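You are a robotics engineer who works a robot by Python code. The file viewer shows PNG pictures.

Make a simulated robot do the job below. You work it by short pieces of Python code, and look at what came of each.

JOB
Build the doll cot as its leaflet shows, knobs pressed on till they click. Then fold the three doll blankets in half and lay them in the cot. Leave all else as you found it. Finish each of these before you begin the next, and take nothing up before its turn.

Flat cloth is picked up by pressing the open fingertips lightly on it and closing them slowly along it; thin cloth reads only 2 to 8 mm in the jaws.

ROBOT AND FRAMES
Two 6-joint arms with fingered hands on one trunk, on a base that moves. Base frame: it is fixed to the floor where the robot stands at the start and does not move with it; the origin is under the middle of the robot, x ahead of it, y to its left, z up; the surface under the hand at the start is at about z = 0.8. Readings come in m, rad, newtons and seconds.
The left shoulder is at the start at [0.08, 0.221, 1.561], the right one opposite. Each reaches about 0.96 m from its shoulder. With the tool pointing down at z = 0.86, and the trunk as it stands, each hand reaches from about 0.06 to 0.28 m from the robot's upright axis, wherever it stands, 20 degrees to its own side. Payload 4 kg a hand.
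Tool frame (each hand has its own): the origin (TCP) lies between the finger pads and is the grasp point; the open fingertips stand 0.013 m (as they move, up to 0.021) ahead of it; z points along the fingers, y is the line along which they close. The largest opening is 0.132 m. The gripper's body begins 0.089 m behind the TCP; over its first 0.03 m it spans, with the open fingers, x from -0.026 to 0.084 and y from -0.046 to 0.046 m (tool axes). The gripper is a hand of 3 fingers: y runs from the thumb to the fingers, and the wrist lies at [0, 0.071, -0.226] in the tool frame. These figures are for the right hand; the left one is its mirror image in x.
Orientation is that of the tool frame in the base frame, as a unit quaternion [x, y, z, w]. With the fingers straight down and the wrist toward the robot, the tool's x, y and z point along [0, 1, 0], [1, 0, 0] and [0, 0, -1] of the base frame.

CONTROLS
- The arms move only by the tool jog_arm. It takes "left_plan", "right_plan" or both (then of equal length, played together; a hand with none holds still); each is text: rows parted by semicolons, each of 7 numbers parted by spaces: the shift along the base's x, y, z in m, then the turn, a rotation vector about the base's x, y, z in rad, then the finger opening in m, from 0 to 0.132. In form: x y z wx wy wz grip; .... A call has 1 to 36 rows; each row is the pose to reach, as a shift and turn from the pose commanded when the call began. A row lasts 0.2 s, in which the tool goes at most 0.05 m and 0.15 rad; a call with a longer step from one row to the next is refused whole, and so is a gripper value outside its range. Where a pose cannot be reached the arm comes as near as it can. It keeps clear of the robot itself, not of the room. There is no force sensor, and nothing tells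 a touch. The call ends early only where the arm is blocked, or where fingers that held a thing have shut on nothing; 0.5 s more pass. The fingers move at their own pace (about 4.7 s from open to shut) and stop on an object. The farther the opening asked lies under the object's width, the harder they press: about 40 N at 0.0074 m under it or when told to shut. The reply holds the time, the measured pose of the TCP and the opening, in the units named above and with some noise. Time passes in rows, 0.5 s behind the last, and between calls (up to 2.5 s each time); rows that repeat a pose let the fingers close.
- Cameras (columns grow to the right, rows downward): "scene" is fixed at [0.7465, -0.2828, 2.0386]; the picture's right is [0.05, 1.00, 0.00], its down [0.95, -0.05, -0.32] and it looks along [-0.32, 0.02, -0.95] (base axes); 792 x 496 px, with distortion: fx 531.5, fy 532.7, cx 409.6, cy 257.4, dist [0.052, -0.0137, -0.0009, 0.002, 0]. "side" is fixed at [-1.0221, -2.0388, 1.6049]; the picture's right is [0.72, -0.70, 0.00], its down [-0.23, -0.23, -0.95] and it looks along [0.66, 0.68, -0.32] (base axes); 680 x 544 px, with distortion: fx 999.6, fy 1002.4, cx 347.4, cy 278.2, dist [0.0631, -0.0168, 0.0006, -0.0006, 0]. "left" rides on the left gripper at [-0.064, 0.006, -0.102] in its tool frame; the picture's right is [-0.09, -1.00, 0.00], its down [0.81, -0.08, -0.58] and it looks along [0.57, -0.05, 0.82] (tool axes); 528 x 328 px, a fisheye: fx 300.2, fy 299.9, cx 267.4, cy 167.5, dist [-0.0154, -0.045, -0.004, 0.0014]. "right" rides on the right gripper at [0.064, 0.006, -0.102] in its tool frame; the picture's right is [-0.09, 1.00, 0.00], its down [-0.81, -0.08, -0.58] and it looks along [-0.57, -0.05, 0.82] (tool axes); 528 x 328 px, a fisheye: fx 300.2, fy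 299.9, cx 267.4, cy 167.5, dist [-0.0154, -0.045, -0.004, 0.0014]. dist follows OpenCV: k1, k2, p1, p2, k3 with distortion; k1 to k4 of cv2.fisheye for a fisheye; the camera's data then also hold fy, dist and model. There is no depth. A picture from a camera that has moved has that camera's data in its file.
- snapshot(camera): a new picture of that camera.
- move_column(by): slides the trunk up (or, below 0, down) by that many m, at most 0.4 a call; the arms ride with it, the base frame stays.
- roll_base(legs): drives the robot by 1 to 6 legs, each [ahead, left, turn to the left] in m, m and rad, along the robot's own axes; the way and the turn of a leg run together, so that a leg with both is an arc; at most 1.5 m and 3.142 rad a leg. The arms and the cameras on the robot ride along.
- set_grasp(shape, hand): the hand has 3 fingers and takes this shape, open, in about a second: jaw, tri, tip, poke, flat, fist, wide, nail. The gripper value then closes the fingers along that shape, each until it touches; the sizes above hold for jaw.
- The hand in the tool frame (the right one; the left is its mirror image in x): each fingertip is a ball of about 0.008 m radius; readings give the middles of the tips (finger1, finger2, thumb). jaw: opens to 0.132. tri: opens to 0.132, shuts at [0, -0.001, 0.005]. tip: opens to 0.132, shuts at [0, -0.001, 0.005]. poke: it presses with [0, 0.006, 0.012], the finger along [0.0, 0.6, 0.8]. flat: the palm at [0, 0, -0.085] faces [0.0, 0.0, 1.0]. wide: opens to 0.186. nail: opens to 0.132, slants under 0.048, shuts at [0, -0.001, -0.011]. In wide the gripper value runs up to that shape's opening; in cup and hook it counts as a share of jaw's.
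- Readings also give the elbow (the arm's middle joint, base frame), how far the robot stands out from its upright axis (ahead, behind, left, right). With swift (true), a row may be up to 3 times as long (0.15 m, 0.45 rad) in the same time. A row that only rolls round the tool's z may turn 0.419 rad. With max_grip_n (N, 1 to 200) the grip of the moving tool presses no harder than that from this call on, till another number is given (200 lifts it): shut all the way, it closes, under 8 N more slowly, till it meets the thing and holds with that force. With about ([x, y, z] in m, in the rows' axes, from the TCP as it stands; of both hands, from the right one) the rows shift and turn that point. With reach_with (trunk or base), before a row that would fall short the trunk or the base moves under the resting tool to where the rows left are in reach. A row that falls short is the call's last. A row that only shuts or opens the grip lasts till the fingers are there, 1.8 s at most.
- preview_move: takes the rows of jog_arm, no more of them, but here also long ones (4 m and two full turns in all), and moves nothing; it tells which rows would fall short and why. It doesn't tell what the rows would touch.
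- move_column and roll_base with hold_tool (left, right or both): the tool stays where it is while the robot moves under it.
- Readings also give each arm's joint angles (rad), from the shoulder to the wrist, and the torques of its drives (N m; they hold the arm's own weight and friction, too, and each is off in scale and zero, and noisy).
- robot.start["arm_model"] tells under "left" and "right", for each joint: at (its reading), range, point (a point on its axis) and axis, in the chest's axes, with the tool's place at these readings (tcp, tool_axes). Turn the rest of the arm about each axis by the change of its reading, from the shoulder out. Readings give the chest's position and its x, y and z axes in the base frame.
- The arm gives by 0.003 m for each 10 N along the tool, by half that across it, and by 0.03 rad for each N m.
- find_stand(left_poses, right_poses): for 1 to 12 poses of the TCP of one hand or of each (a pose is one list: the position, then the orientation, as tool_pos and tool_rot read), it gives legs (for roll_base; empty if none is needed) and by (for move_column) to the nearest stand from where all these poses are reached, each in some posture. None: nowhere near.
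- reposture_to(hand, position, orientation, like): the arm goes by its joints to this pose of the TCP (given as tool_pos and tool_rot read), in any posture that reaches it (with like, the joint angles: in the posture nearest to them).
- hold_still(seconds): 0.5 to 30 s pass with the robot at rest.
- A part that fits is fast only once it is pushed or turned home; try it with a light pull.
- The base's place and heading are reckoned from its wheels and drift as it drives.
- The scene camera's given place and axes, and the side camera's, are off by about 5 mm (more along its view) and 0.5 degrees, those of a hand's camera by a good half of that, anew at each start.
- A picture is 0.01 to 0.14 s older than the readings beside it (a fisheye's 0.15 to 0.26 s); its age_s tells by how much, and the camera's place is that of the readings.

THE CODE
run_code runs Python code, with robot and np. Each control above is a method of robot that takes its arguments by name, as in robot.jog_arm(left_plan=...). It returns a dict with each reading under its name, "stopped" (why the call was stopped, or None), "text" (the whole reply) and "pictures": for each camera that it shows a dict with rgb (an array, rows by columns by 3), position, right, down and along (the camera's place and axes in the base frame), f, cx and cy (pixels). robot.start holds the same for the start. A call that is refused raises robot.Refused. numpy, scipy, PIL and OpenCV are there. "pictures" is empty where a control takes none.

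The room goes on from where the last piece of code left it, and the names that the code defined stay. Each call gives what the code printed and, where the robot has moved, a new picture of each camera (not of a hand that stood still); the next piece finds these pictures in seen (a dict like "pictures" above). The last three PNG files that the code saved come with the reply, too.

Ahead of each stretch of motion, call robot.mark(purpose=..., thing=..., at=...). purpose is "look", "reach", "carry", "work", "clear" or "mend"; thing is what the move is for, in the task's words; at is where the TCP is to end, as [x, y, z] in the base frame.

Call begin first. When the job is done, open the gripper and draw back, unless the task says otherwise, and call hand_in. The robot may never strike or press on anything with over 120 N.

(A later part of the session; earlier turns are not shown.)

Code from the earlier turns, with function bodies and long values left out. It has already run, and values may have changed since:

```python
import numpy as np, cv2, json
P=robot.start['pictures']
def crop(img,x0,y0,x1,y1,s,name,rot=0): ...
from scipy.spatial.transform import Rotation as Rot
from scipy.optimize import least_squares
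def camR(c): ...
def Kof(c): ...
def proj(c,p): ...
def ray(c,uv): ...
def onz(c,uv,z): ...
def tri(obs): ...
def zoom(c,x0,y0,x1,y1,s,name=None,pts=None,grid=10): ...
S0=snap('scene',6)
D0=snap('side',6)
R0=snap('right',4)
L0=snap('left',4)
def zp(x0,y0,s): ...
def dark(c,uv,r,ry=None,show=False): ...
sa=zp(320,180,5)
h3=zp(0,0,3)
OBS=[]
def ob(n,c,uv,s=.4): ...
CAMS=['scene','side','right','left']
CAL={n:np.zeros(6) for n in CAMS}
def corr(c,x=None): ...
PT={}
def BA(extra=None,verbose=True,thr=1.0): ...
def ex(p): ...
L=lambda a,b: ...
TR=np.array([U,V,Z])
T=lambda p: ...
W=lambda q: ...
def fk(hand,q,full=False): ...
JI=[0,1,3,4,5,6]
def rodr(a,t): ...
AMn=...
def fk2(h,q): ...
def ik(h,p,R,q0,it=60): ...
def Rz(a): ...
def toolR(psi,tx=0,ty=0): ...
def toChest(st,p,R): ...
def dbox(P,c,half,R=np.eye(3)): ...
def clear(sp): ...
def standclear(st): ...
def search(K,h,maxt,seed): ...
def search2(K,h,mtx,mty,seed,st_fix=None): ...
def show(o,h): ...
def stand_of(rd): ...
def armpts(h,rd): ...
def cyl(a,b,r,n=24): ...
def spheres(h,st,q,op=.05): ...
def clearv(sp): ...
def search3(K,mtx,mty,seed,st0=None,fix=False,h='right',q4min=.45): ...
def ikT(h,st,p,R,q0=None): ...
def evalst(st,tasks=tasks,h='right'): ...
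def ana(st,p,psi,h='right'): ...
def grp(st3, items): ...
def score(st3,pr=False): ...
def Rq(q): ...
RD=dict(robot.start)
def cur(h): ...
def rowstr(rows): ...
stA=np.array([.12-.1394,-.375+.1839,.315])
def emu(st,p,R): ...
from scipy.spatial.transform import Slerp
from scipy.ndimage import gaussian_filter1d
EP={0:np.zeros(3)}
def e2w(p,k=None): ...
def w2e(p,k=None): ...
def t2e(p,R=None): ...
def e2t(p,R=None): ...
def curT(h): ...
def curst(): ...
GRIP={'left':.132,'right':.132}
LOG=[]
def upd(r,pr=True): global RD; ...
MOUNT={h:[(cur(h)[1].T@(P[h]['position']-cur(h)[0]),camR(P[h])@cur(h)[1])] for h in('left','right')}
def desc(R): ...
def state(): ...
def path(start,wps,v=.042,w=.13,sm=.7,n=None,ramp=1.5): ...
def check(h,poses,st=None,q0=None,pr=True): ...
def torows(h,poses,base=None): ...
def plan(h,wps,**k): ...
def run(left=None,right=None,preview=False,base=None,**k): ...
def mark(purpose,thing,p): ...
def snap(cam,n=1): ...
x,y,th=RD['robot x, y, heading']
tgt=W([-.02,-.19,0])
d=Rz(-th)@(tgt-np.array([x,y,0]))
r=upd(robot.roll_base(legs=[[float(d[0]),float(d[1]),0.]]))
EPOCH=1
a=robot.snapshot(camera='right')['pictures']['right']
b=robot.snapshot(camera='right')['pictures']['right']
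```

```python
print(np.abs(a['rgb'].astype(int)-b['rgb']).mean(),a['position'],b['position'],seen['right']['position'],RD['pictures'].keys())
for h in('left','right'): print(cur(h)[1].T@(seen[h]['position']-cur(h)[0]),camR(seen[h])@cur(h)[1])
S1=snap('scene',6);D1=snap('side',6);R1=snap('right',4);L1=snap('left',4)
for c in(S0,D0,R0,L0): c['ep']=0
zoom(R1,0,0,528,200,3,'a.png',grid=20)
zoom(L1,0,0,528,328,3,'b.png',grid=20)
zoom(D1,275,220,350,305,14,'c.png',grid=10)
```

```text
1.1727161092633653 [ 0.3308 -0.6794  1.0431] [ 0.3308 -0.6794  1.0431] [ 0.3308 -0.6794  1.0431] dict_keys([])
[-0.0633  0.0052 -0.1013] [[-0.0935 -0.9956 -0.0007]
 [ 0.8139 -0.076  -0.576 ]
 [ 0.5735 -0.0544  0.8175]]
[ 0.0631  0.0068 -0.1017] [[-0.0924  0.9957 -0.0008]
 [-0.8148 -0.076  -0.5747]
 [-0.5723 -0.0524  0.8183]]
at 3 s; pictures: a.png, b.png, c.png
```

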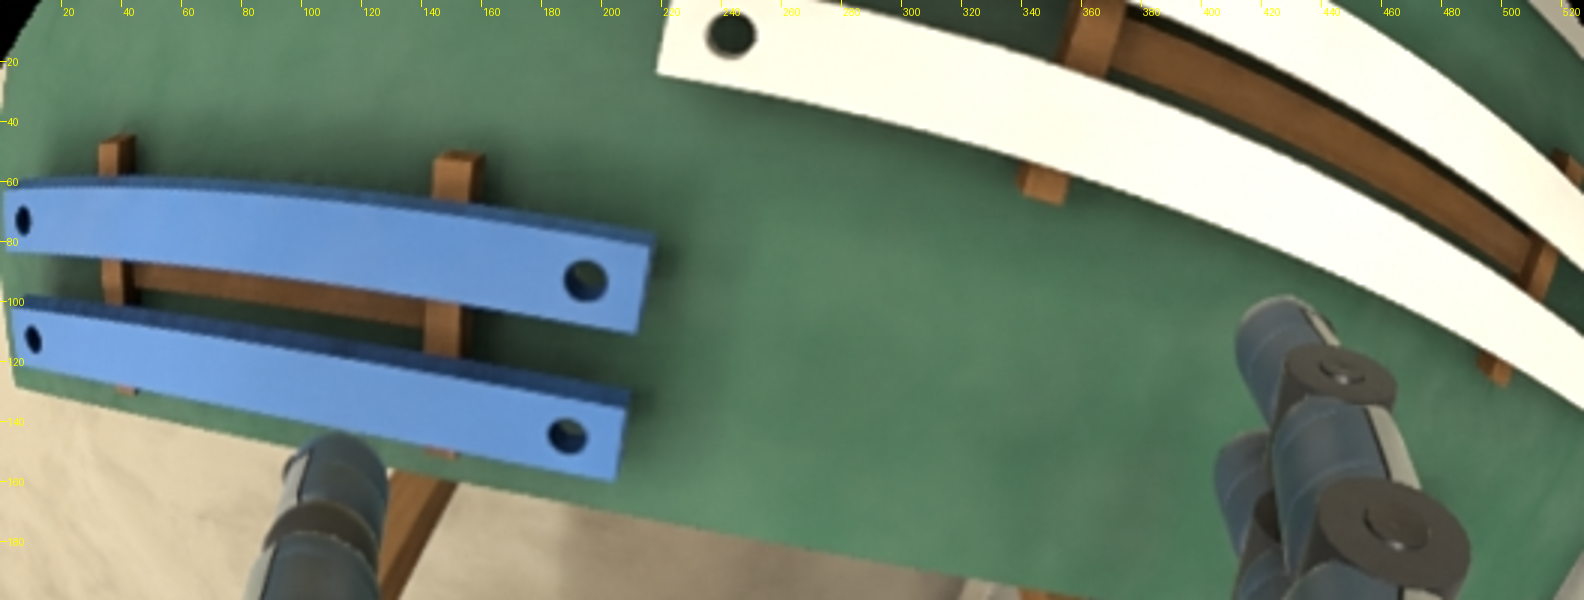

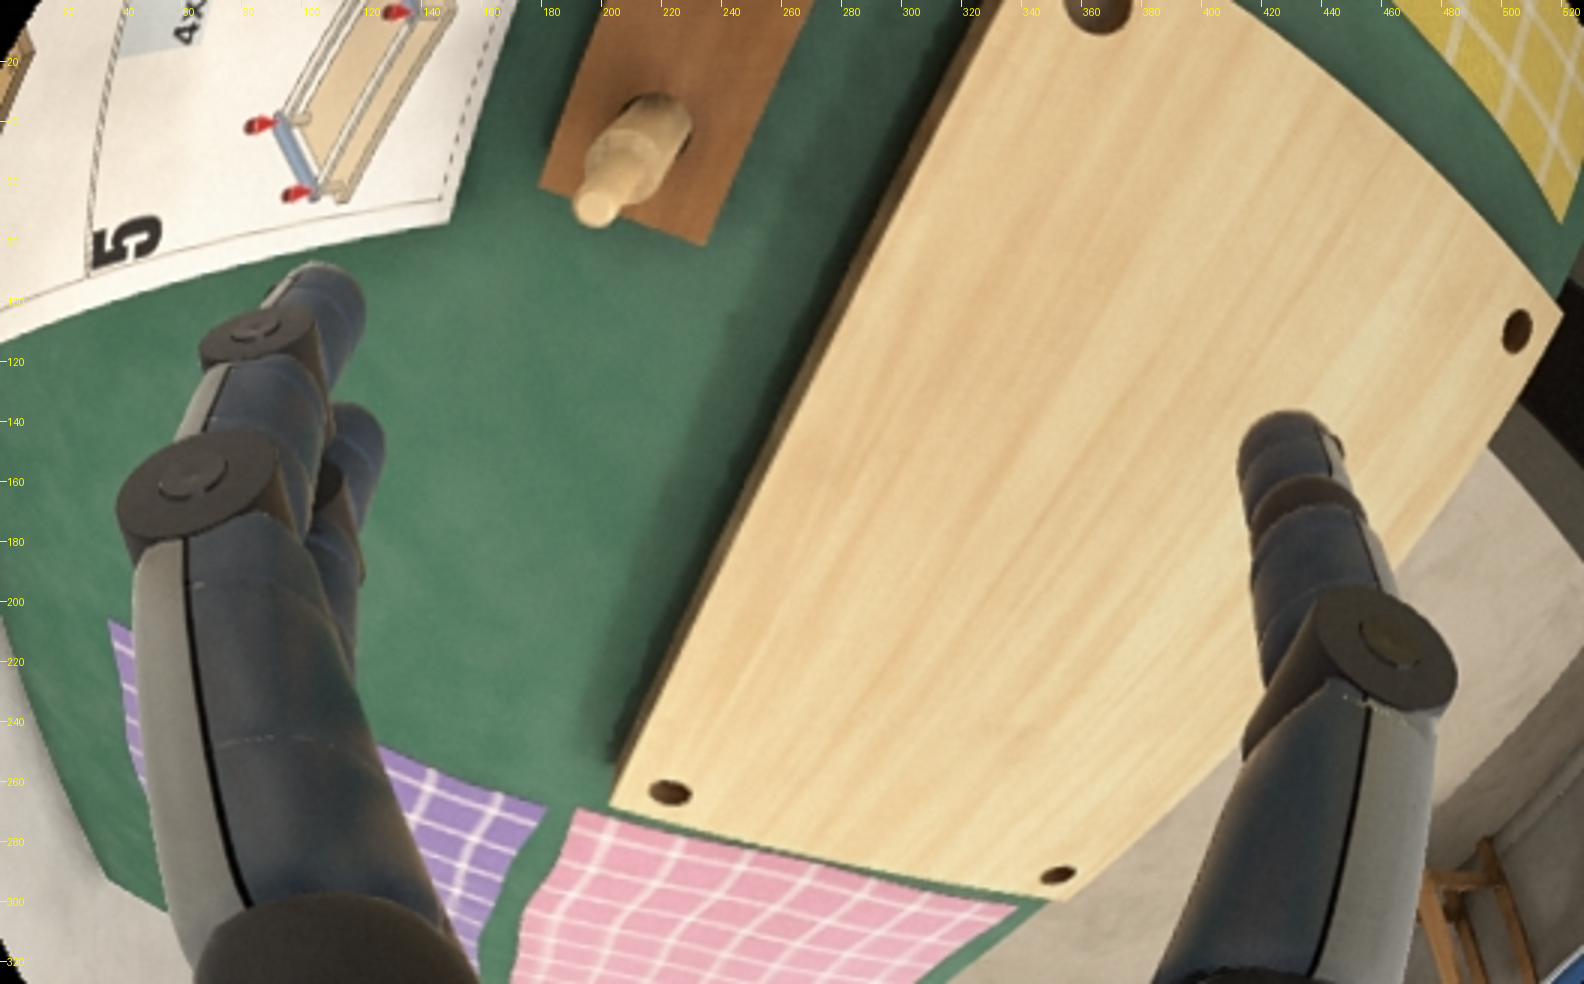

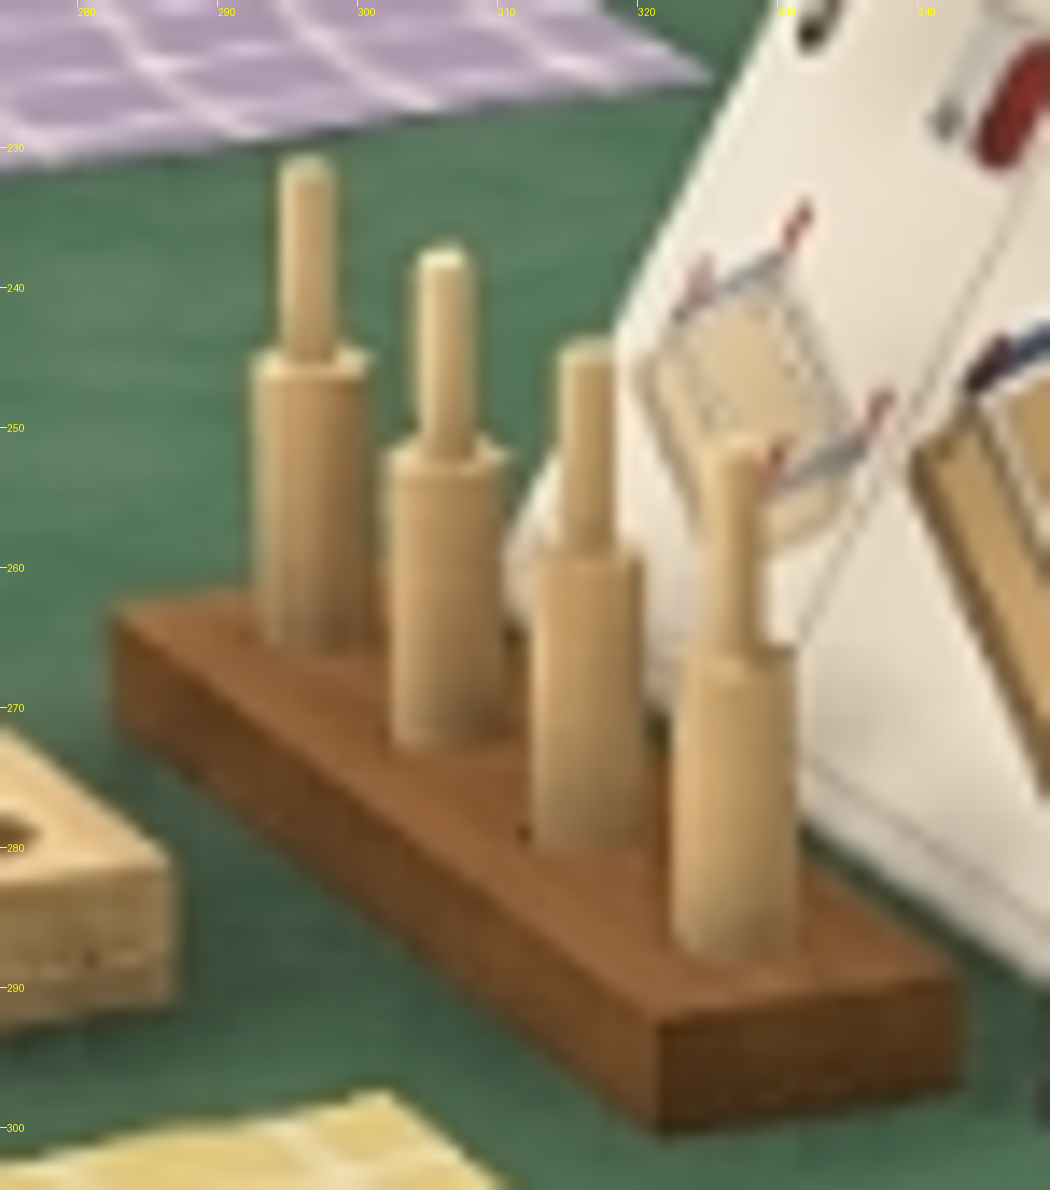

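```python
from scipy.ndimage import map_coordinates
def corr(c,cal=None,ep=None,own=None):
    x=(CAL[c['name']] if cal is None else cal)+(c.get('own',np.zeros(6)) if own is None else own)
    R=camR(c);o=dict(c);p=c['position']+x[:3]@R;R2=Rot.from_rotvec(x[3:]).as_matrix()@R
    e=EP[c['ep']] if ep is None else ep;Re=Rz(e[2])
    o['position']=Re@p+np.array([e[0],e[1],0]);o['right'],o['down'],o['along']=R2@Re.T;return o
def fitcirc(P2,r=None):
    f=lambda x:np.hypot(*(P2-x[:2]).T)-(x[2] if r is None else r)
    s=least_squares(f,np.r_[P2.mean(0),np.hypot(*(P2-P2.mean(0)).T).mean()] if r is None else P2.mean(0),loss='soft_l1',f_scale=.0002,x_scale=.001)
    return s.x,np.std(f(s.x))
def hole(c,p,r,uv=None,span=3.,arc=None,ch=None,sign=1):
    "fit the rim of a dark hole round world point p; gives uv of its centre, radius, rms"
    cc=corr(c);g=c['rgb'].astype(float);g=g.sum(2) if ch is None else g@np.array(ch);p=np.array(p,float)
    if uv is not None: p=onz(cc,uv,p[2])
    for it in range(3):
        a=np.linspace(0,2*np.pi,48,endpoint=False)
        E=proj(cc,p+r*np.c_[np.cos(a),np.sin(a),0*a]);tn=np.roll(E,-1,0)-np.roll(E,1,0);n=np.c_[tn[:,1],-tn[:,0]];n/=np.linalg.norm(n,axis=1)[:,None]
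        n*=np.sign(((E-E.mean(0))*n).sum(1))[:,None];t=np.linspace(-span,span,41);pts=[]
        for e,nn in zip(E,n):
            q=e+t[:,None]*nn
            if q.min()<0 or q[:,0].max()>g.shape[1]-1 or q[:,1].max()>g.shape[0]-1: continue
            if arc is not None and not arc(e): continue
            v=map_coordinates(g,[q[:,1],q[:,0]],order=3 if g.size<1 else 1);d=sign*np.gradient(gaussian_filter1d(v,2));i=int(d.argmax())
            if d[i]<=0: continue
            w=np.clip(d-.4*d[i],0,None)*(np.abs(t-t[i])<1.5);pts.append(e+nn*(w@t)/w.sum())
        x,rms=fitcirc(onz(cc,np.array(pts),p[2])[:,:2]);p=np.r_[x[:2],p[2]];r=x[2]
    return proj(cc,p),r,rms,p
SIG={'scene':[.004,.004,.008,.007,.007,.007],'side':[.004,.004,.008,.007,.007,.007],'right':[.002,.002,.004,.004,.004,.004],'left':[.002,.002,.004,.004,.004,.004]}
OWN=np.array([.0004]*3+[.0008]*3)
def BA(extra=None,verbose=True,thr=1.0,it=6):
    names=sorted({o[0] for o in OBS});G={}
    for o in OBS: G.setdefault(id(o[1]),(o[1],[]))[1].append(o)
    for n in names:
        if n not in PT:
            l=[(corr(c),uv) for m,c,uv,s in OBS if m==n];PT[n]=tri(l)[0] if len(l)>1 else onz(*l[0],.82)
    off={};N=0
    for k in CAMS: off[k]=N;N+=6
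    eps=sorted({c['ep'] for c,_ in G.values()}-{0})
    for k in eps: off[k]=N;N+=3
    for g,(c,_) in G.items():
        if c['name'] in('left','right'): c.setdefault('own',np.zeros(6));off[g]=N;N+=6
    p0=N
    for n in names: off['p'+n]=N;N+=3
    for k in range(it):
        H=np.zeros((N,N));b=np.zeros(N);RES=[]
        def add(idx,J,r): H[np.ix_(idx,idx)]+=J.T@J;b[idx]+=J.T@r
        for g,(c,os_) in G.items():
            Pp=np.array([PT[o[0]] for o in os_]);cal=CAL[c['name']];e=EP[c['ep']];f=lambda cal=cal,e=e,Pp=Pp:np.atleast_2d(proj(corr(c,cal,e),Pp))
            f0=f();h=1e-6;Jc=np.stack([(f(cal=cal+h*np.eye(6)[i])-f0)/h for i in range(6)],2);Je=np.stack([(f(e=e+h*np.eye(3)[i])-f0)/h for i in range(3)],2);Jp=np.stack([(f(Pp=Pp+h*np.eye(3)[i])-f0)/h for i in range(3)],2)
            for i,o in enumerate(os_):
                r=o[2]-f0[i];RES.append((o,r));w=1/o[3]/(1+(np.hypot(*r)/o[3]/2.5)**2)**(.25 if k>1 else 0)
                idx=list(range(off[c['name']],off[c['name']]+6))+list(range(off['p'+o[0]],off['p'+o[0]]+3));J=[Jc[i],Jp[i]]
                if c['ep']: idx+=list(range(off[c['ep']],off[c['ep']]+3));J.append(Je[i])
                if g in off: idx+=list(range(off[g],off[g]+6));J.append(Jc[i])
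                add(idx,np.concatenate(J,1)*w,r*w)
            if g in off: add(list(range(off[g],off[g]+6)),np.diag(1/OWN),-c['own']/OWN)
        for n in CAMS: add(list(range(off[n],off[n]+6)),np.diag(1/np.array(SIG[n])),-CAL[n]/SIG[n])
        for n in eps: add(list(range(off[n],off[n]+3)),np.eye(3)/.015,-EP[n]/.015)
        H[p0:,p0:]+=np.eye(N-p0)/.1**2
        if extra:
            e0=np.array(extra(PT));J=np.zeros((len(e0),N-p0))
            for n in names:
                for i in range(3):
                    Q=dict(PT);Q[n]=PT[n]+1e-6*np.eye(3)[i];J[:,off['p'+n]-p0+i]=(np.array(extra(Q))-e0)/1e-6
            add(list(range(p0,N)),J,-e0)
        dx=np.linalg.solve(H,b)
        for n in CAMS: CAL[n]=CAL[n]+dx[off[n]:off[n]+6]
        for n in eps: EP[n]=EP[n]+dx[off[n]:off[n]+3]
        for g,(c,_) in G.items():
            if g in off: c['own']=c['own']+dx[off[g]:off[g]+6]
        for n in names: PT[n]=PT[n]+dx[off['p'+n]:off['p'+n]+3]
    sd=np.sqrt(np.diag(np.linalg.inv(H)))
    if verbose:
        for n in CAMS: print(n,CAL[n],'sd',sd[off[n]:off[n]+6])
        for n in eps: print('epoch',n,EP[n],sd[off[n]:off[n]+3])
        for n in names:
            if verbose is True or n in verbose: print(n,T(PT[n]),'sd',sd[off['p'+n]:off['p'+n]+3])
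        for o,r in RES:
            if np.hypot(*r)>thr: print('res',o[0],o[1]['name'],r)
def obh(n,c,r,uv=None,s=.2,**k):
    u,rr,rms,p=hole(c,PT[n],r,uv,**k);OBS[:]=[o for o in OBS if not(o[0]==n and o[1] is c)];ob(n,c,u,s);print(n,c['name'],u.round(2),'dia %.4f rms %.4f'%(2*rr,rms),T(p)-T(PT[n]))
for n,uv in (('H1',(1099,0)),):pass
obh('H1',L1,.0107,h3(1099,3),s=.6);obh('H2',L1,.0107,h3(1099,3),s=.6)
OBS[:]=[o for o in OBS if not(o[0] in('H1','H2') and o[1] is L1)]
print(proj(corr(L1),[PT[n] for n in('H1','H2','H3','H4')])*3)
for n in('H1','H2','H3','H4'): obh(n,S1,.0107,s=.15,span=2)
obh('H4',L0,.0107,s=.25)
for n,uv in(('b1n',(23,220)),('b2n',(33,339)),('b1f',(586,280)),('b2f',(567,436)),('w2n',(731,35))): obh(n,R1,.0055,h3(*uv),s=.3,span=2)
for n in('w1n','w2n','w1f','w2f'): obh(n,S1,.0055,s=.2,span=1.5)
```

```text
H1 left [365.64  -0.01] dia 0.0212 rms 0.0001 [0.2323 0.0005 0.    ]
H2 left [365.64  -0.01] dia 0.0212 rms 0.0001 [0.0024 0.0005 0.    ]
[[1520.054   333.3045]
 [1104.6594    2.543 ]
 [1060.6332  874.6468]
 [ 673.8398  792.5449]]
H1 scene [417.97 201.59] dia 0.0210 rms 0.0003 [0.0004 0.0001 0.    ]
H2 scene [393.45 289.05] dia 0.0285 rms 0.0016 [0.0044 0.0021 0.    ]
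H3 scene [569.43 238.3 ] dia 0.0210 rms 0.0003 [0.0002 0.0006 0.    ]
H4 scene [552.39 328.93] dia 0.0211 rms 0.0002 [0.0003 0.0004 0.    ]
H4 left [296.67 171.99] dia 0.0210 rms 0.0001 [0.0001 0.0002 0.    ]
b1n right [ 7.21 73.18] dia 0.0116 rms 0.0002 [0.0011 0.0001 0.    ]
b2n right [ 10.68 112.76] dia 0.0115 rms 0.0002 [ 0.0012 -0.0002  0.    ]
b1f right [194.76  93.27] dia 0.0122 rms 0.0001 [ 0.002  -0.0001  0.    ]
b2f right [188.69 145.06] dia 0.0120 rms 0.0001 [ 0.0017 -0.0001  0.    ]
w2n right [243.13  11.36] dia 0.0120 rms 0.0001 [0.0021 0.0005 0.    ]
w1n scene [252.32 263.15] dia 0.0115 rms 0.0003 [0.0001 0.0003 0.    ]
w2n scene [232.8  257.98] dia 0.0116 rms 0.0003 [0.0001 0.0002 0.    ]
w1f scene [189.4  423.64] dia 0.0118 rms 0.0002 [ 0.0003 -0.0004  0.    ]
w2f scene [167.99 417.41] dia 0.0117 rms 0.0002 [ 0.     -0.0001  0.    ]
at 3 s; pictures: none, as the robot has not moved
```

```python
def rm(n,c): OBS[:]=[o for o in OBS if not(o[0]==n and o[1] is c)]
rm('H2',S1);rm('H3',S0);rm('H1',S0);obh('H2',S0,.0105,s=.15,span=2)
obh('H2',L1,.0105,s=.5);obh('H1',L1,.0105,h3(1517,331),s=.3,span=2);obh('H3',L1,.0105,h3(1058,875),s=.3,span=2);obh('H4',L1,.0105,h3(670,792),s=.3,span=2)
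for n in('b1n','b2n','b1f','b2f'): obh(n,S0,.006,s=.2,span=1.5)
for n in('w1n','w2n'): obh(n,R0,.006,s=.25,span=2)
for n in('b1f','b2f'): obh(n,R0,.006,s=.3,span=1.5)
rm('w1f',S0);rm('w2f',S0)
dc=zp(275,220,14)
for n in('P2','P3','P4'): rm(n,D0)
ob('P4',D1,dc(307,165),.4);ob('P3',D1,dc(445,258),.4);ob('P2',D1,dc(590,352),.5);ob('P1',D1,dc(735,448),.6);ob('P1',S0,sa(105,651),.6)
ob('P4',L1,h3(596,207),.6);ob('Rk2',L1,h3(706,245),.6);ob('Bc4',L1,h3(610,803),.5);ob('Bc1',L1,h3(1563,313),.6)
ob('Pk1',L1,h3(576,807),.8);ob('Pu1',L1,h3(547,806),.8)
ex0=ex
def ex(p): return ex0(p)+[(p['P1'][2]-p['P2'][2])/.0003]
BA(ex)
S=corr(S0);D=corr(D0);print(L('H1','H2'),L('H1','H3'))
state()
```

```text
H2 scene [393.   287.25] dia 0.0213 rms 0.0002 [ 0.0004 -0.0001  0.    ]
H2 left [365.62  -0.06] dia 0.0213 rms 0.0001 [0.0025 0.0005 0.    ]
H1 left [505.35 110.08] dia 0.0208 rms 0.0002 [0.0036 0.0005 0.    ]
H3 left [352.05 291.39] dia 0.0202 rms 0.0003 [0.0031 0.0002 0.    ]
H4 left [222.82 263.95] dia 0.0207 rms 0.0003 [0.0026 0.0006 0.    ]
b1n scene [242.63 160.38] dia 0.0113 rms 0.0003 [ 0.0004 -0.0001  0.    ]
b2n scene [224.42 155.78] dia 0.0113 rms 0.0003 [0.0003 0.0001 0.    ]
b1f scene [208.83 241.11] dia 0.0118 rms 0.0003 [-0.     -0.0001  0.    ]
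b2f scene [189.56 236.13] dia 0.0116 rms 0.0002 [-0.  0.  0.]
w1n right [189.63 162.74] dia 0.0118 rms 0.0002 [ 0.0001 -0.0002  0.    ]
w2n right [186.52 202.09] dia 0.0117 rms 0.0001 [ 0.0002 -0.0003  0.    ]
b1f right [163.81 241.07] dia 0.0115 rms 0.0002 [ 0.0003 -0.0007  0.    ]
b2f right [164.93 264.37] dia 0.0112 rms 0.0002 [ 0.0002 -0.0003  0.    ]
scene [ 0.0002  0.0001 -0.0007 -0.005   0.0058 -0.0026] sd [0.0025 0.0027 0.0033 0.0021 0.0017 0.0016]
side [-0.0012  0.0025  0.0017  0.0046  0.0014  0.0008] sd [0.0033 0.0027 0.0069 0.001  0.0014 0.0013]
right [-0.0007  0.0003 -0.0017  0.0028 -0.0005  0.0055] sd [0.0014 0.0016 0.002  0.0026 0.0023 0.002 ]
left [-0.0009 -0.0002 -0.0009 -0.0023 -0.001  -0.0019] sd [0.0015 0.0017 0.0021 0.0022 0.0022 0.002 ]
epoch 1 [-0.0023  0.0004  0.0007] [0.0008 0.0009 0.0012]
Bc1 [ 0.2248 -0.1975  0.8261] sd [0.002  0.0018 0.0023]
Bc2 [ 0.504 -0.197  0.826] sd [0.0017 0.0018 0.0023]
Bc4 [0.5043 0.2314 0.826 ] sd [0.0017 0.0022 0.0023]
H1 [ 0.2494 -0.172   0.826 ] sd [0.0017 0.0017 0.0023]
H2 [ 0.4792 -0.1721  0.826 ] sd [0.0015 0.0016 0.0023]
H3 [0.2495 0.2074 0.826 ] sd [0.0018 0.0022 0.0023]
H4 [0.4792 0.2074 0.8261] sd [0.0017 0.0021 0.0023]
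K1 [ 0.5907 -0.4221  0.8096] sd [0.0016 0.0019 0.0025]
K2 [ 0.7887 -0.6627  0.8094] sd [0.0019 0.0025 0.0024]
K3 [ 0.901  -0.3362  0.8096] sd [0.0021 0.0023 0.0025]
K4 [ 0.8835 -0.2816  0.8096] sd [0.0021 0.0022 0.0025]
Lf1 [ 0.6383 -0.4405  0.8065] sd [0.0017 0.0023 0.0038]
P1 [ 0.5792 -0.2603  0.9058] sd [0.0018 0.002  0.0023]
P2 [ 0.5798 -0.2003  0.9058] sd [0.0018 0.0019 0.0022]
P3 [ 0.5802 -0.1397  0.9058] sd [0.0018 0.0019 0.0022]
P4 [ 0.5801 -0.0801  0.9058] sd [0.0015 0.0017 0.0023]
Pk1 [0.5144 0.2815 0.7995] sd [0.0019 0.0027 0.0027]
Pk2 [0.2191 0.2841 0.7998] sd [0.0025 0.0032 0.0027]
Pk3 [0.5111 0.5755 0.7995] sd [0.0024 0.0037 0.0027]
Pu1 [0.5305 0.2899 0.7991] sd [0.0019 0.0026 0.0027]
Pu2 [0.8232 0.277  0.7995] sd [0.0033 0.0026 0.0028]
Pu3 [0.538  0.5798 0.7997] sd [0.0025 0.0037 0.0027]
Rk1 [ 0.5514 -0.289   0.8206] sd [0.0019 0.002  0.0028]
Rk2 [ 0.5526 -0.0499  0.8186] sd [0.0016 0.0019 0.0029]
T1 [ 0.201  -0.7312  0.798 ] sd [0.0024 0.0024 0.0024]
Y1 [ 0.2258 -0.2353  0.7998] sd [0.0022 0.0021 0.0026]
Y2 [ 0.5184 -0.2531  0.8001] sd [0.0019 0.002  0.0026]
Y3 [ 0.2125 -0.5269  0.8003] sd [0.0023 0.0022 0.0025]
b1f [ 0.4831 -0.638   0.8226] sd [0.0016 0.002  0.0022]
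b1n [ 0.2533 -0.6379  0.8226] sd [0.002  0.0019 0.0022]
b2f [ 0.483  -0.6879  0.8226] sd [0.0017 0.0021 0.0022]
b2n [ 0.2532 -0.6878  0.8226] sd [0.002  0.002  0.0022]
w1f [ 0.8879 -0.5163  0.8227] sd [0.0016 0.0021 0.0022]
w1n [ 0.5084 -0.5163  0.8227] sd [0.0015 0.0018 0.0022]
w2f [ 0.8878 -0.5663  0.8226] sd [0.0017 0.0022 0.0022]
w2n [ 0.5084 -0.5662  0.8227] sd [0.0015 0.0019 0.0022]
0.2297667964426105 0.37944398849717037
t 2.6 stand [-0.0177 -0.1905  0.3145  1.5613]
  left [ 0.5351 -0.0852  0.9853] psi 17.9 xz 0.1 yz -0.1 op 0.1319 q [-0.489  0.829  0.489  0.326 -1.936  0.506]
  right [ 0.5358 -0.6054  0.9413] psi 17.9 xz 0.1 yz -0.2 op 0.1319 q [ 0.724  0.407  1.089 -0.489 -2.009 -0.817]
at 3 s; pictures: none, as the robot has not moved
```

```python
TP=lambda n:T(PT[n])
P1=TP('P1')
pr=plan('right',[(np.array([.545,-.50,.955]),toolR(-12,-15),.04),(np.array([.565,-.33,.955]),toolR(-55,-3),.04),(np.array([P1[0],P1[1],.93]),toolR(-60),.04)],n=20)
pl=plan('left',[(np.array([.46,.15,1.03]),toolR(100,0,8),.132),(np.array([.36,.42,1.08]),toolR(180,0,20),.132)],w=.14,ramp=1.2)
pr=plan('right',[(np.array([.545,-.50,.955]),toolR(-12,-15),.04),(np.array([.565,-.33,.955]),toolR(-55,-3),.04),(np.array([P1[0],P1[1],.93]),toolR(-60),.04)],n=len(pl))
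qr=check('right',pr);ql=check('left',pl);run(left=pl,right=pr,preview=True)
st=curst()
for z in(1.56,1.5,1.44,1.38):
    print(z,[ (n,round(min(ikT('right',list(st[:3])+[z],(*TP(n)[:2],zz),toolR(-60))[0] for zz in(.862,.91 if n[0]=='H' else .94)),2)) for n in('P1','P2','P3','P4','H1','H2','H3','H4')])
```

```text
right rows 22 joint margin 0.00 (j5) clearance 0.073 ikerr 0.0369 maxdq 0.12 end [ 0.21  0.33  1.16  0.64 -1.77  1.2 ]
left rows 22 joint margin 0.00 (j5) clearance 0.073 ikerr 0.0114 maxdq 0.18 end [ 0.67  0.47  1.35  0.75 -1.61  2.4 ]
left hand would fall short: row 3, 4, 5, 6, 7, 8, 9, 10, 11, 12 (row 3: joint 5 at its end (1 is at the shoulder); short by 0.025 m and 0.14 rad; another posture of the arm reaches the last pose; with reach_with the robot looks for a place from which the rows are in reach)
right hand would fall short: row 2, 3, 4, 5, 6, 7, 8, 9, 10, 11, 12, 13, 14, 15, 16, 17, 18, 19, 20, 21, 22 (row 2: joint 5 at its end (1 is at the shoulder); short by 0.015 m and 0.07 rad; another posture of the arm reaches the last pose; with reach_with the robot looks for a place from which the rows are in reach)
1.56 [('P1', np.float64(0.21)), ('P2', np.float64(0.29)), ('P3', np.float64(0.38)), ('P4', np.float64(-10.12)), ('H1', np.float64(0.63)), ('H2', np.float64(0.36)), ('H3', np.float64(-0.01)), ('H4', np.float64(-18.15))]
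1.5 [('P1', np.float64(0.06)), ('P2', np.float64(0.15)), ('P3', np.float64(0.24)), ('P4', np.float64(0.34)), ('H1', np.float64(0.47)), ('H2', np.float64(0.23)), ('H3', np.float64(0.63)), ('H4', np.float64(-14.45))]
1.44 [('P1', np.float64(-11.88)), ('P2', np.float64(0.02)), ('P3', np.float64(0.11)), ('P4', np.float64(0.21)), ('H1', np.float64(0.3)), ('H2', np.float64(0.1)), ('H3', np.float64(0.73)), ('H4', np.float64(-11.55))]
1.38 [('P1', np.float64(-15.47)), ('P2', np.float64(-12.76)), ('P3', np.float64(0.0)), ('P4', np.float64(0.09)), ('H1', np.float64(0.15)), ('H2', np.float64(-10.74)), ('H3', np.float64(0.62)), ('H4', np.float64(0.25))]
at 3 s; pictures: scene, side
```

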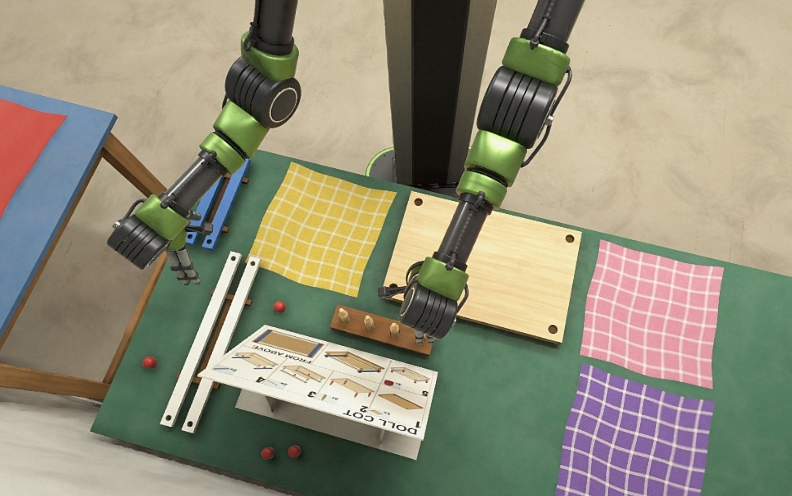

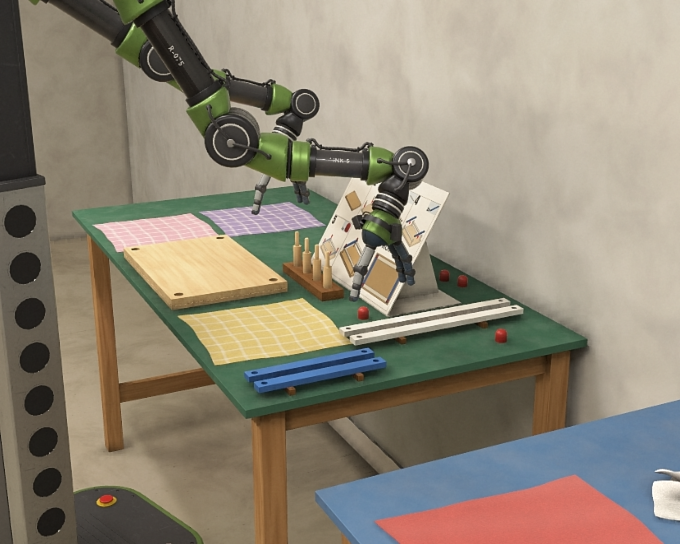

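```python
def fkT(h,st,q):
    p,R,_,_=fk2(h,q);Rc=Rz(st[2]);return Rc@p+np.array([st[0],st[1],st[3]]),Rc@R
def jplan(h,wps,v=.043,w=.135,sm=.12,n=None,ramp=1.5,seeds=None,start=None):
    st=curst();q=np.array(RD[h+'_joint angles']);K=[curT(h)+(GRIP[h],)]+list(wps)
    if start is not None: K[0]=start[0];q=start[1]
    Q=[q.copy()]
    for i,k in enumerate(wps):
        q,e=ik(h,*toChest(st,k[0],k[1]),seeds[i] if seeds and seeds[i] is not None else q,150)
        if e>1e-3: print('waypoint',i,'ik err',e,q)
        Q.append(q.copy())
    Q=np.array(Q);E=[];s=[0]
    for k,q in zip(K,Q):
        p,R=fkT(h,st,q);E.append(np.r_[k[0]-p,Rot.from_matrix(k[1]@R.T).as_rotvec()])
    for a,b in zip(K[:-1],K[1:]): s.append(s[-1]+max(np.linalg.norm(np.array(b[0])-a[0])/v,Rot.from_matrix(b[1]@a[1].T).magnitude()/w,1e-3))
    s=np.array(s);ss=np.linspace(0,s[-1],200);Y=np.c_[Q,E];X=np.stack([np.interp(ss,s,Y[:,i]) for i in range(13)],1)
    if sm and len(wps)>1:
        Xe=np.r_[2*X[0]-X[:0:-1],X,2*X[-1]-X[-2::-1]];X=gaussian_filter1d(Xe,min(45,.7/s[-1]*200),axis=0)[199:399]
    def po(x):
        p,R=fkT(h,st,x[:7]);return p+x[7:10],Rot.from_rotvec(x[10:]).as_matrix()@R
    PS_=[po(x) for x in X];c=np.r_[0,np.cumsum([max(np.linalg.norm(b[0]-a[0])/v,Rot.from_matrix(b[1]@a[1].T).magnitude()/w) for a,b in zip(PS_[:-1],PS_[1:])])]
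    N=n or int(np.ceil(c[-1]+ramp));t=np.arange(N)+.5;vel=np.minimum(1,np.minimum(t,N-t)/max(ramp,.5));u=np.cumsum(vel)/vel.sum()*c[-1];out=[]
    for x in u:
        xx=np.array([np.interp(x,c,X[:,i]) for i in range(13)]);j=min(np.searchsorted(s,np.interp(x,c,ss)-1e-9),len(K)-1)
        out.append(po(xx)+(K[max(j,1)][2],))
    out[-1]=(np.array(K[-1][0],float),K[-1][1],K[-1][2]);return out
def showp(ps):
    for p,R,g in ps: print('  ',p,desc(R),round(g,3))
wr=[(np.array([.57,-.31,.955]),toolR(-57,-2),.04),(np.array([P1[0],P1[1],.93]),toolR(-60),.04)]
pl=jplan('left',[(np.array([.36,.42,1.08]),toolR(180,0,20),.132)],seeds=[ql],w=.14,ramp=1.2)
pr=jplan('right',wr,n=len(pl),seeds=[qr,qr])
check('right',pr);check('left',pl);run(left=pl,right=pr,preview=True);showp(pr[::2]);showp(pl[::2])
```

```text
right rows 22 joint margin 0.01 (j5) clearance 0.047 ikerr 0.0000 maxdq 0.11 end [ 0.21  0.33  1.16  0.64 -1.77  1.2 ]
left rows 22 joint margin 0.12 (j5) clearance 0.068 ikerr 0.0000 maxdq 0.09 end [ 0.67  0.47  1.35  0.75 -1.61  2.4 ]
every row is in reach
   [ 0.54   -0.6014  0.9405] psi 16.9 xz -0.4 yz 0.6 0.04
   [ 0.5633 -0.5761  0.9373] psi 10.1 xz -2.8 yz 5.4 0.04
   [ 0.5827 -0.5491  0.936 ] psi 2.7 xz -3.6 yz 9.8 0.04
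   [ 0.5974 -0.5205  0.9361] psi -5.3 xz -3.2 yz 13.2 0.04
   [ 0.6069 -0.4902  0.9371] psi -14.0 xz -1.8 yz 15.3 0.04
   [ 0.611  -0.4584  0.9386] psi -23.1 xz -0.0 yz 15.8 0.04
   [ 0.6097 -0.4252  0.9407] psi -32.0 xz 1.7 yz 14.6 0.04
   [ 0.603  -0.3908  0.9435] psi -40.4 xz 2.6 yz 11.8 0.04
   [ 0.5915 -0.3551  0.9472] psi -48.2 xz 2.4 yz 7.9 0.04
   [ 0.5788 -0.3136  0.9481] psi -55.2 xz 1.0 yz 3.3 0.04
   [ 0.5787 -0.2677  0.9333] psi -59.5 xz 0.1 yz 0.3 0.04
   [ 0.5397 -0.0718  0.9857] psi 21.2 xz 0.6 yz 0.5 0.132
   [ 0.5553 -0.0066  0.9889] psi 36.6 xz 2.8 yz 3.3 0.132
   [0.5602 0.0583 0.9935] psi 52.2 xz 4.3 yz 5.5 0.132
   [0.5551 0.121  0.9993] psi 67.9 xz 5.2 yz 7.0 0.132
   [0.5414 0.1796 1.0062] psi 83.7 xz 5.9 yz 7.8 0.132
   [0.5207 0.2331 1.0141] psi 99.6 xz 6.6 yz 7.9 0.132
   [0.4947 0.2807 1.0231] psi 115.3 xz 7.6 yz 7.2 0.132
   [0.465  0.3222 1.0334] psi 130.9 xz 9.2 yz 5.9 0.132
   [0.4331 0.358  1.0454] psi 146.4 xz 11.5 yz 4.2 0.132
   [0.4002 0.3886 1.0595] psi 161.7 xz 14.8 yz 2.3 0.132
   [0.3669 0.415  1.0762] psi 176.9 xz 19.0 yz 0.4 0.132
at 3 s; pictures: scene, side
```

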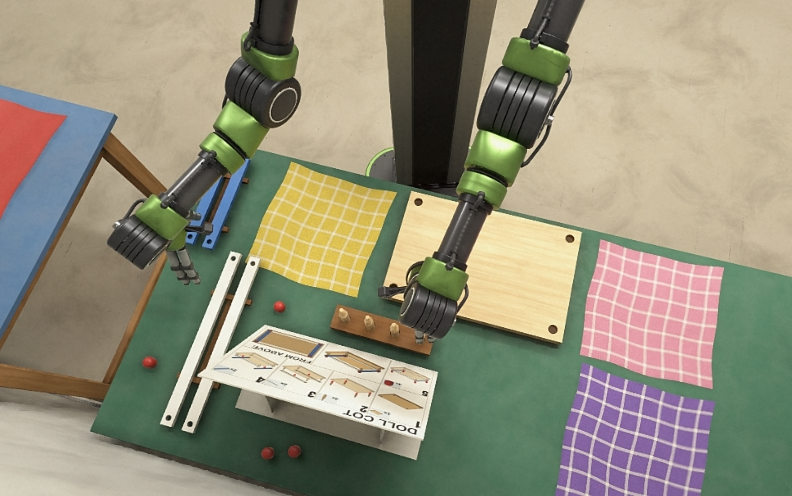

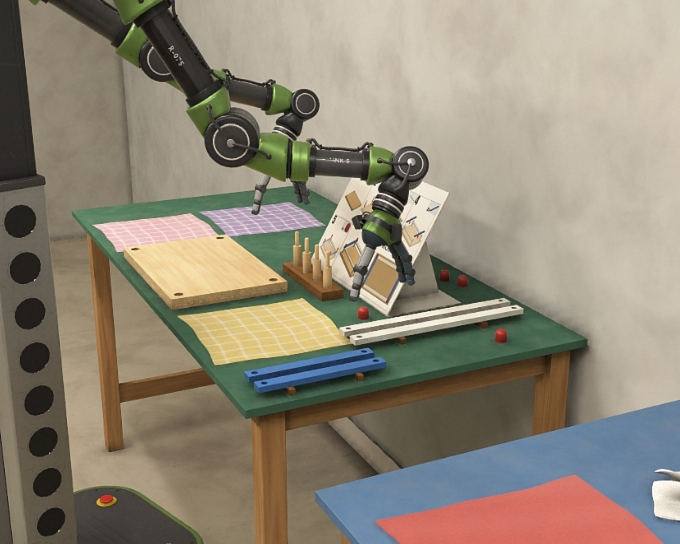

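```python
mark('reach','first post',[P1[0],P1[1],.865])
r=run(left=pl,right=pr);print(RD['right_fingertips'])
R2=snap('right',4);L2=snap('left',4)
zoom(R2,0,0,528,328,3,'a.png',grid=20,pts=proj(corr(R2),[PT['P1'],PT['P2'],PT['H1'],PT['H2']]))
```

```text
t 8.3 stand [-0.0192 -0.1886  0.3143  1.5613]
  left [0.3576 0.4204 1.0817] psi 179.8 xz 20.2 yz -0.0 op 0.1319 q [ 0.672  0.466  1.367  0.754 -1.627  2.407]
  right [ 0.5779 -0.2601  0.9309] psi -60.0 xz -0.1 yz 0.3 op 0.0403 q [ 0.202  0.318  1.19   0.641 -1.784  1.206]
[[0.0113, 0.0288, 0.0043], [-0.0119, 0.0286, 0.0039], [0.0003, -0.0286, 0.0042]]
at 8 s; pictures: scene, right, left, side, a.png
```

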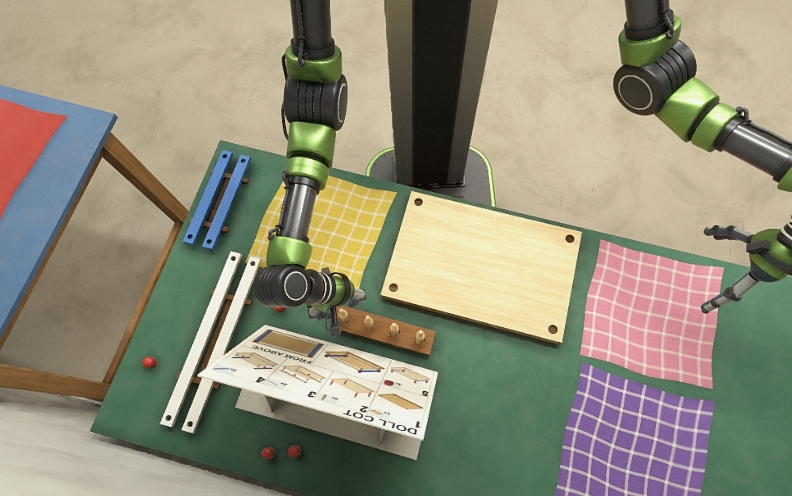

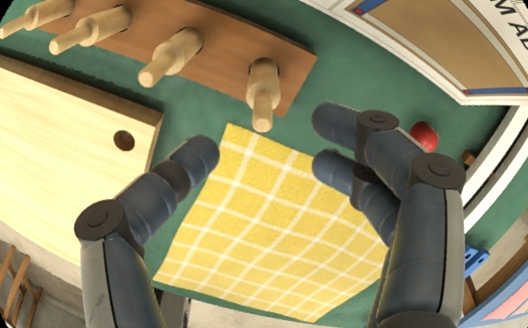

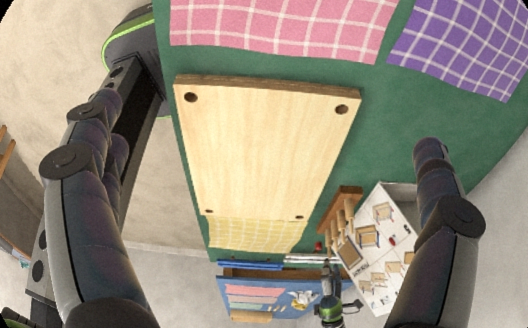

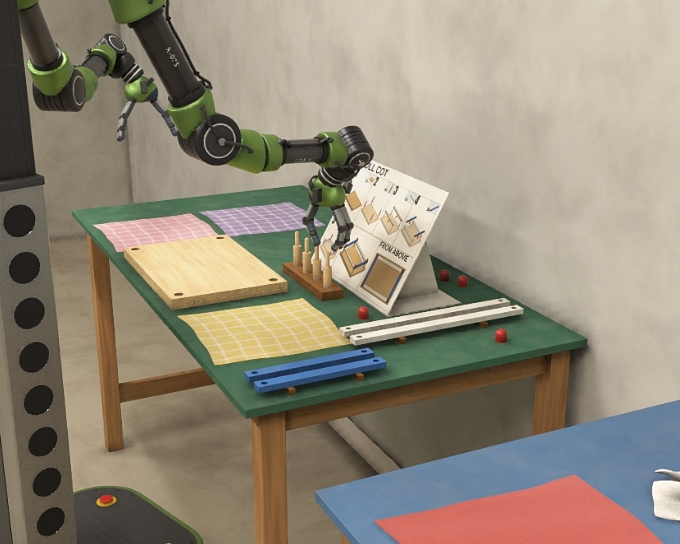

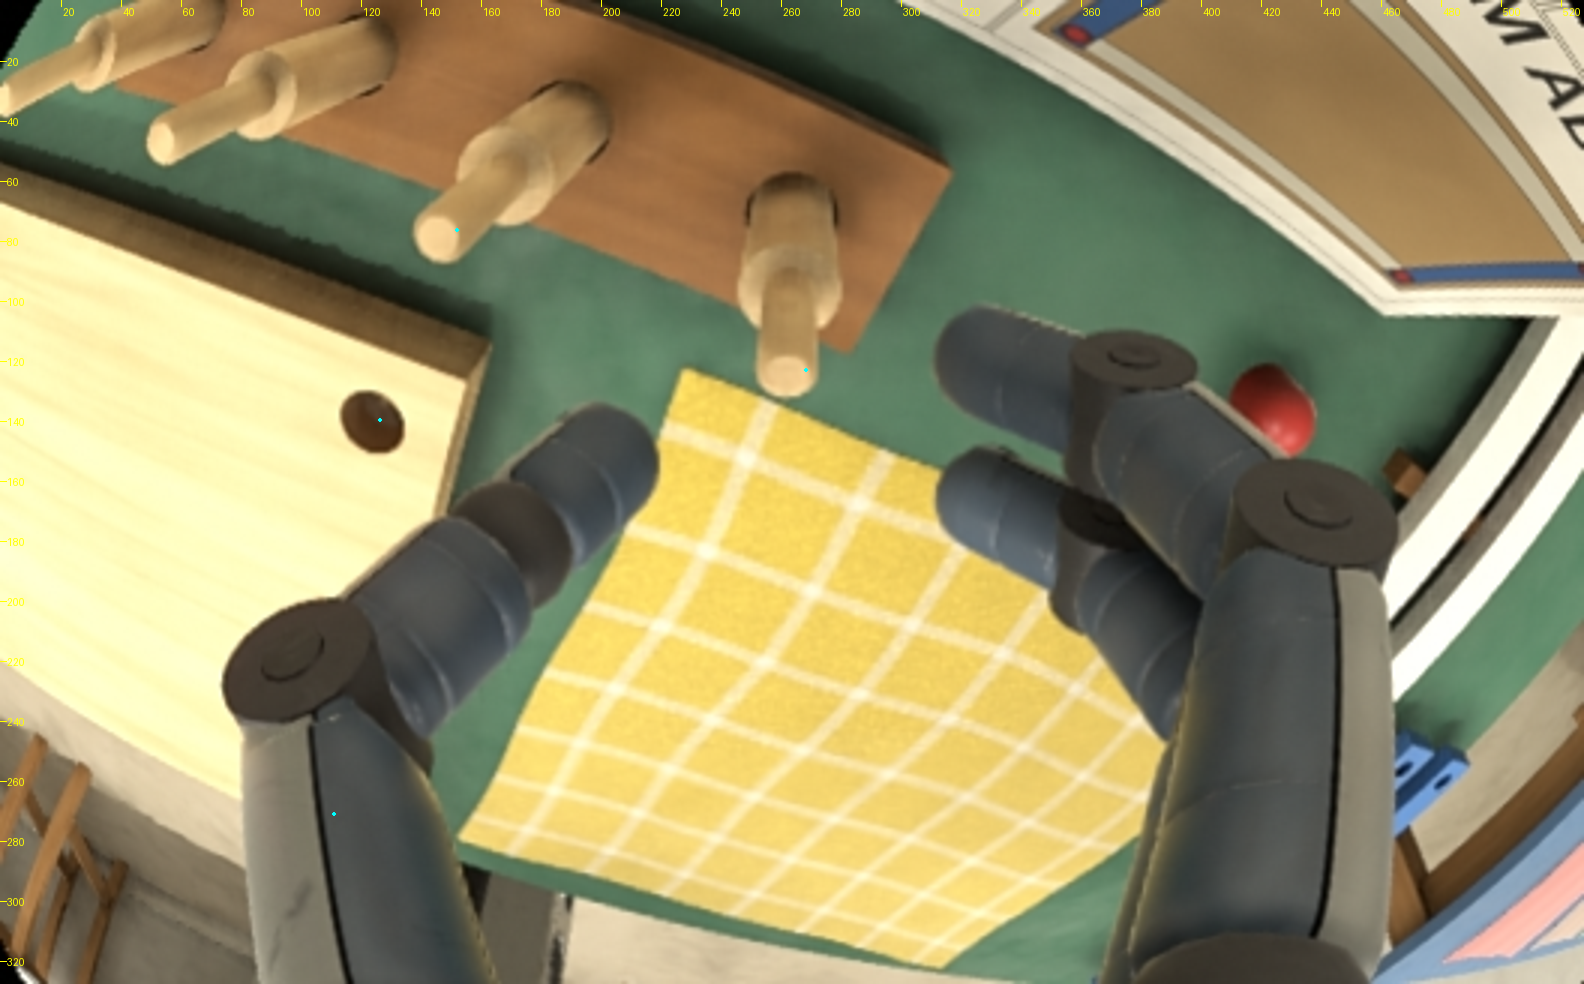

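```python
ob('P1',R2,h3(787,374),.5);ob('P2',R2,h3(437,238),.5);ob('P3',R2,h3(162,143),.6)
obh('H2',R2,.0105,h3(373,421),s=.2);ob('Bc2',R2,h3(467,380),.6);ob('Y2',R2,h3(683,367),.8);ob('Y1',R2,h3(457,838),.8);ob('Y3',R2,h3(943,968),.8);ob('Lf1',R2,h3(1384,316),1);ob('Rk1',R2,h3(851,353),.7)
ob('b1f',R2,h3(1405,770),.6);ob('b2f',R2,h3(1442,782),.6);ob('K1',R2,h3(1273,410),1.5)
for n,uv in(('H3',(190,97)),('H4',(341,109))): obh(n,L2,.0105,uv,s=.25,span=2)
for n,uv in(('H1',(208.5,211)),('H2',(299,217))): ob(n,L2,dark(L2,uv,6,3.5),.4)
BA(ex,['P1','P2','P3','P4','H1','H2','H3','H4'])
def toolcam(c,h=None):
    "camera in the tool frame (calibrated)"
    h=c['name'];m0=np.mean([m[0] for m in MOUNT[h]],0);Rm=Rot.from_matrix([m[1] for m in MOUNT[h]]).mean().as_matrix()
    o=dict(c);o['position']=m0;o['right'],o['down'],o['along']=Rm;o['ep']=0;o['own']=np.zeros(6);return corr(o)
def onplane(c,uv,n,d):
    r=ray(c,uv);n=np.array(n,float);return c['position']+r*(d-n@c['position'])/(n@r)
tc=toolcam(R2)
for n,uv,x in(('f1 tip',(984,356),.0113),('f1 dip',(1134,354),.023),('f1 pip',(1318,508),.025),('f2 tip',(983,492),-.012),('th tip',(608,455),0),('th pip',(293,652),.014)): print(n,onplane(tc,h3(*uv),[1,0,0],x))
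print(proj(tc,RD['right_fingertips'])*3+1.5)
state()
```

```text
H2 right [123.54 140.44] dia 0.0213 rms 0.0001 [-0.002   0.0023  0.    ]
H3 left [190.22  96.9 ] dia 0.0207 rms 0.0002 [-0.      0.0091  0.    ]
H4 left [341.29 109.06] dia 0.0207 rms 0.0003 [-0.001   0.0093  0.    ]
scene [ 0.0022  0.     -0.0029 -0.0047  0.0055 -0.0022] sd [0.0021 0.0025 0.0023 0.0019 0.0015 0.0011]
side [-0.0013  0.0029 -0.0021  0.0047  0.0018  0.0009] sd [0.0025 0.0025 0.0033 0.001  0.001  0.0011]
right [-0.0003 -0.0016 -0.0019  0.0022  0.0002  0.0057] sd [0.0006 0.0011 0.0015 0.0021 0.0015 0.0013]
left [-0.0019  0.0014  0.0014 -0.0009 -0.0015 -0.0019] sd [0.0007 0.0013 0.0015 0.0016 0.0016 0.0015]
epoch 1 [-0.0025 -0.0001  0.0007] [0.0007 0.0007 0.0011]
H1 [ 0.2483 -0.1697  0.8247] sd [0.0007 0.0007 0.0018]
H2 [ 0.4786 -0.1696  0.8247] sd [0.0006 0.0007 0.0018]
H3 [0.2483 0.2108 0.8247] sd [0.0007 0.0007 0.0018]
H4 [0.4786 0.2108 0.8247] sd [0.0006 0.0007 0.0018]
P1 [ 0.579  -0.258   0.9048] sd [0.0007 0.0007 0.0018]
P2 [ 0.5791 -0.1976  0.9048] sd [0.0007 0.0007 0.0018]
P3 [ 0.5796 -0.1378  0.9048] sd [0.0007 0.0009 0.0018]
P4 [ 0.5797 -0.0776  0.9048] sd [0.0008 0.0009 0.0018]
f1 tip [0.0113 0.0262 0.007 ]
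f1 dip [ 0.023   0.0387 -0.0177]
f1 pip [ 0.025   0.0449 -0.05  ]
f2 tip [-0.012   0.0267  0.008 ]
th tip [ 0.     -0.0279  0.0068]
th pip [ 0.014  -0.0483 -0.0482]
[[1006.2636  363.7493]
 [1000.1164  506.4902]
 [ 599.9234  463.2734]]
t 8.3 stand [-0.0193 -0.1892  0.3143  1.5613]
  left [0.3575 0.4199 1.0817] psi 179.8 xz 20.2 yz -0.0 op 0.1319 q [ 0.672  0.466  1.367  0.754 -1.627  2.407]
  right [ 0.5778 -0.2607  0.9309] psi -60.0 xz -0.1 yz 0.3 op 0.0403 q [ 0.202  0.318  1.19   0.641 -1.784  1.206]
at 8 s; pictures: none, as the robot has not moved
```

```python
Rp=toolR(-60)
def gp(n,z,R=Rp): p=TP(n)-R[:,1]*.002;p[2]=z;return p
g=gp('P1',.861)
ps=plan('right',[(gp('P1',.905),Rp,.034),(g,Rp,.034)],v=.025)
ps+=[(g,Rp,.034),(g,Rp,0.),(g,Rp,0.)]
check('right',ps)
r=run(right=ps,max_grip_n=30);print(RD['right_fingertips'],RD['right_joint torques'])
R3=snap('right',4)
zoom(R3,130,0,400,328,4,'a.png',grid=20,pts=proj(corr(R3),[PT['P1']-[0,0,z] for z in(0,.036,.087)]))
```

```text
right rows 8 joint margin 0.25 (j5) clearance 0.048 ikerr 0.0000 maxdq 0.10 end [ 0.2   0.41  0.83  0.63 -1.56  1.05]
t 11.5 stand [-0.019  -0.1891  0.3142  1.5613]
  left [0.3576 0.4198 1.0818] psi 179.9 xz 20.2 yz -0.0 op 0.1319 q [ 0.674  0.466  1.368  0.754 -1.628  2.407]
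  right [ 0.5778 -0.2567  0.8608] psi -59.8 xz 0.1 yz -0.1 op 0.0122 q [ 0.199  0.393  0.864  0.634 -1.576  1.058]
[[0.0121, 0.0137, 0.0048], [-0.0118, 0.0108, 0.0053], [-0.0002, -0.0136, 0.0033]] [-1.29, 15.27, -0.38, 5.88, 0.38, -0.49, -0.06]
at 12 s; pictures: scene, right, side, a.png
```

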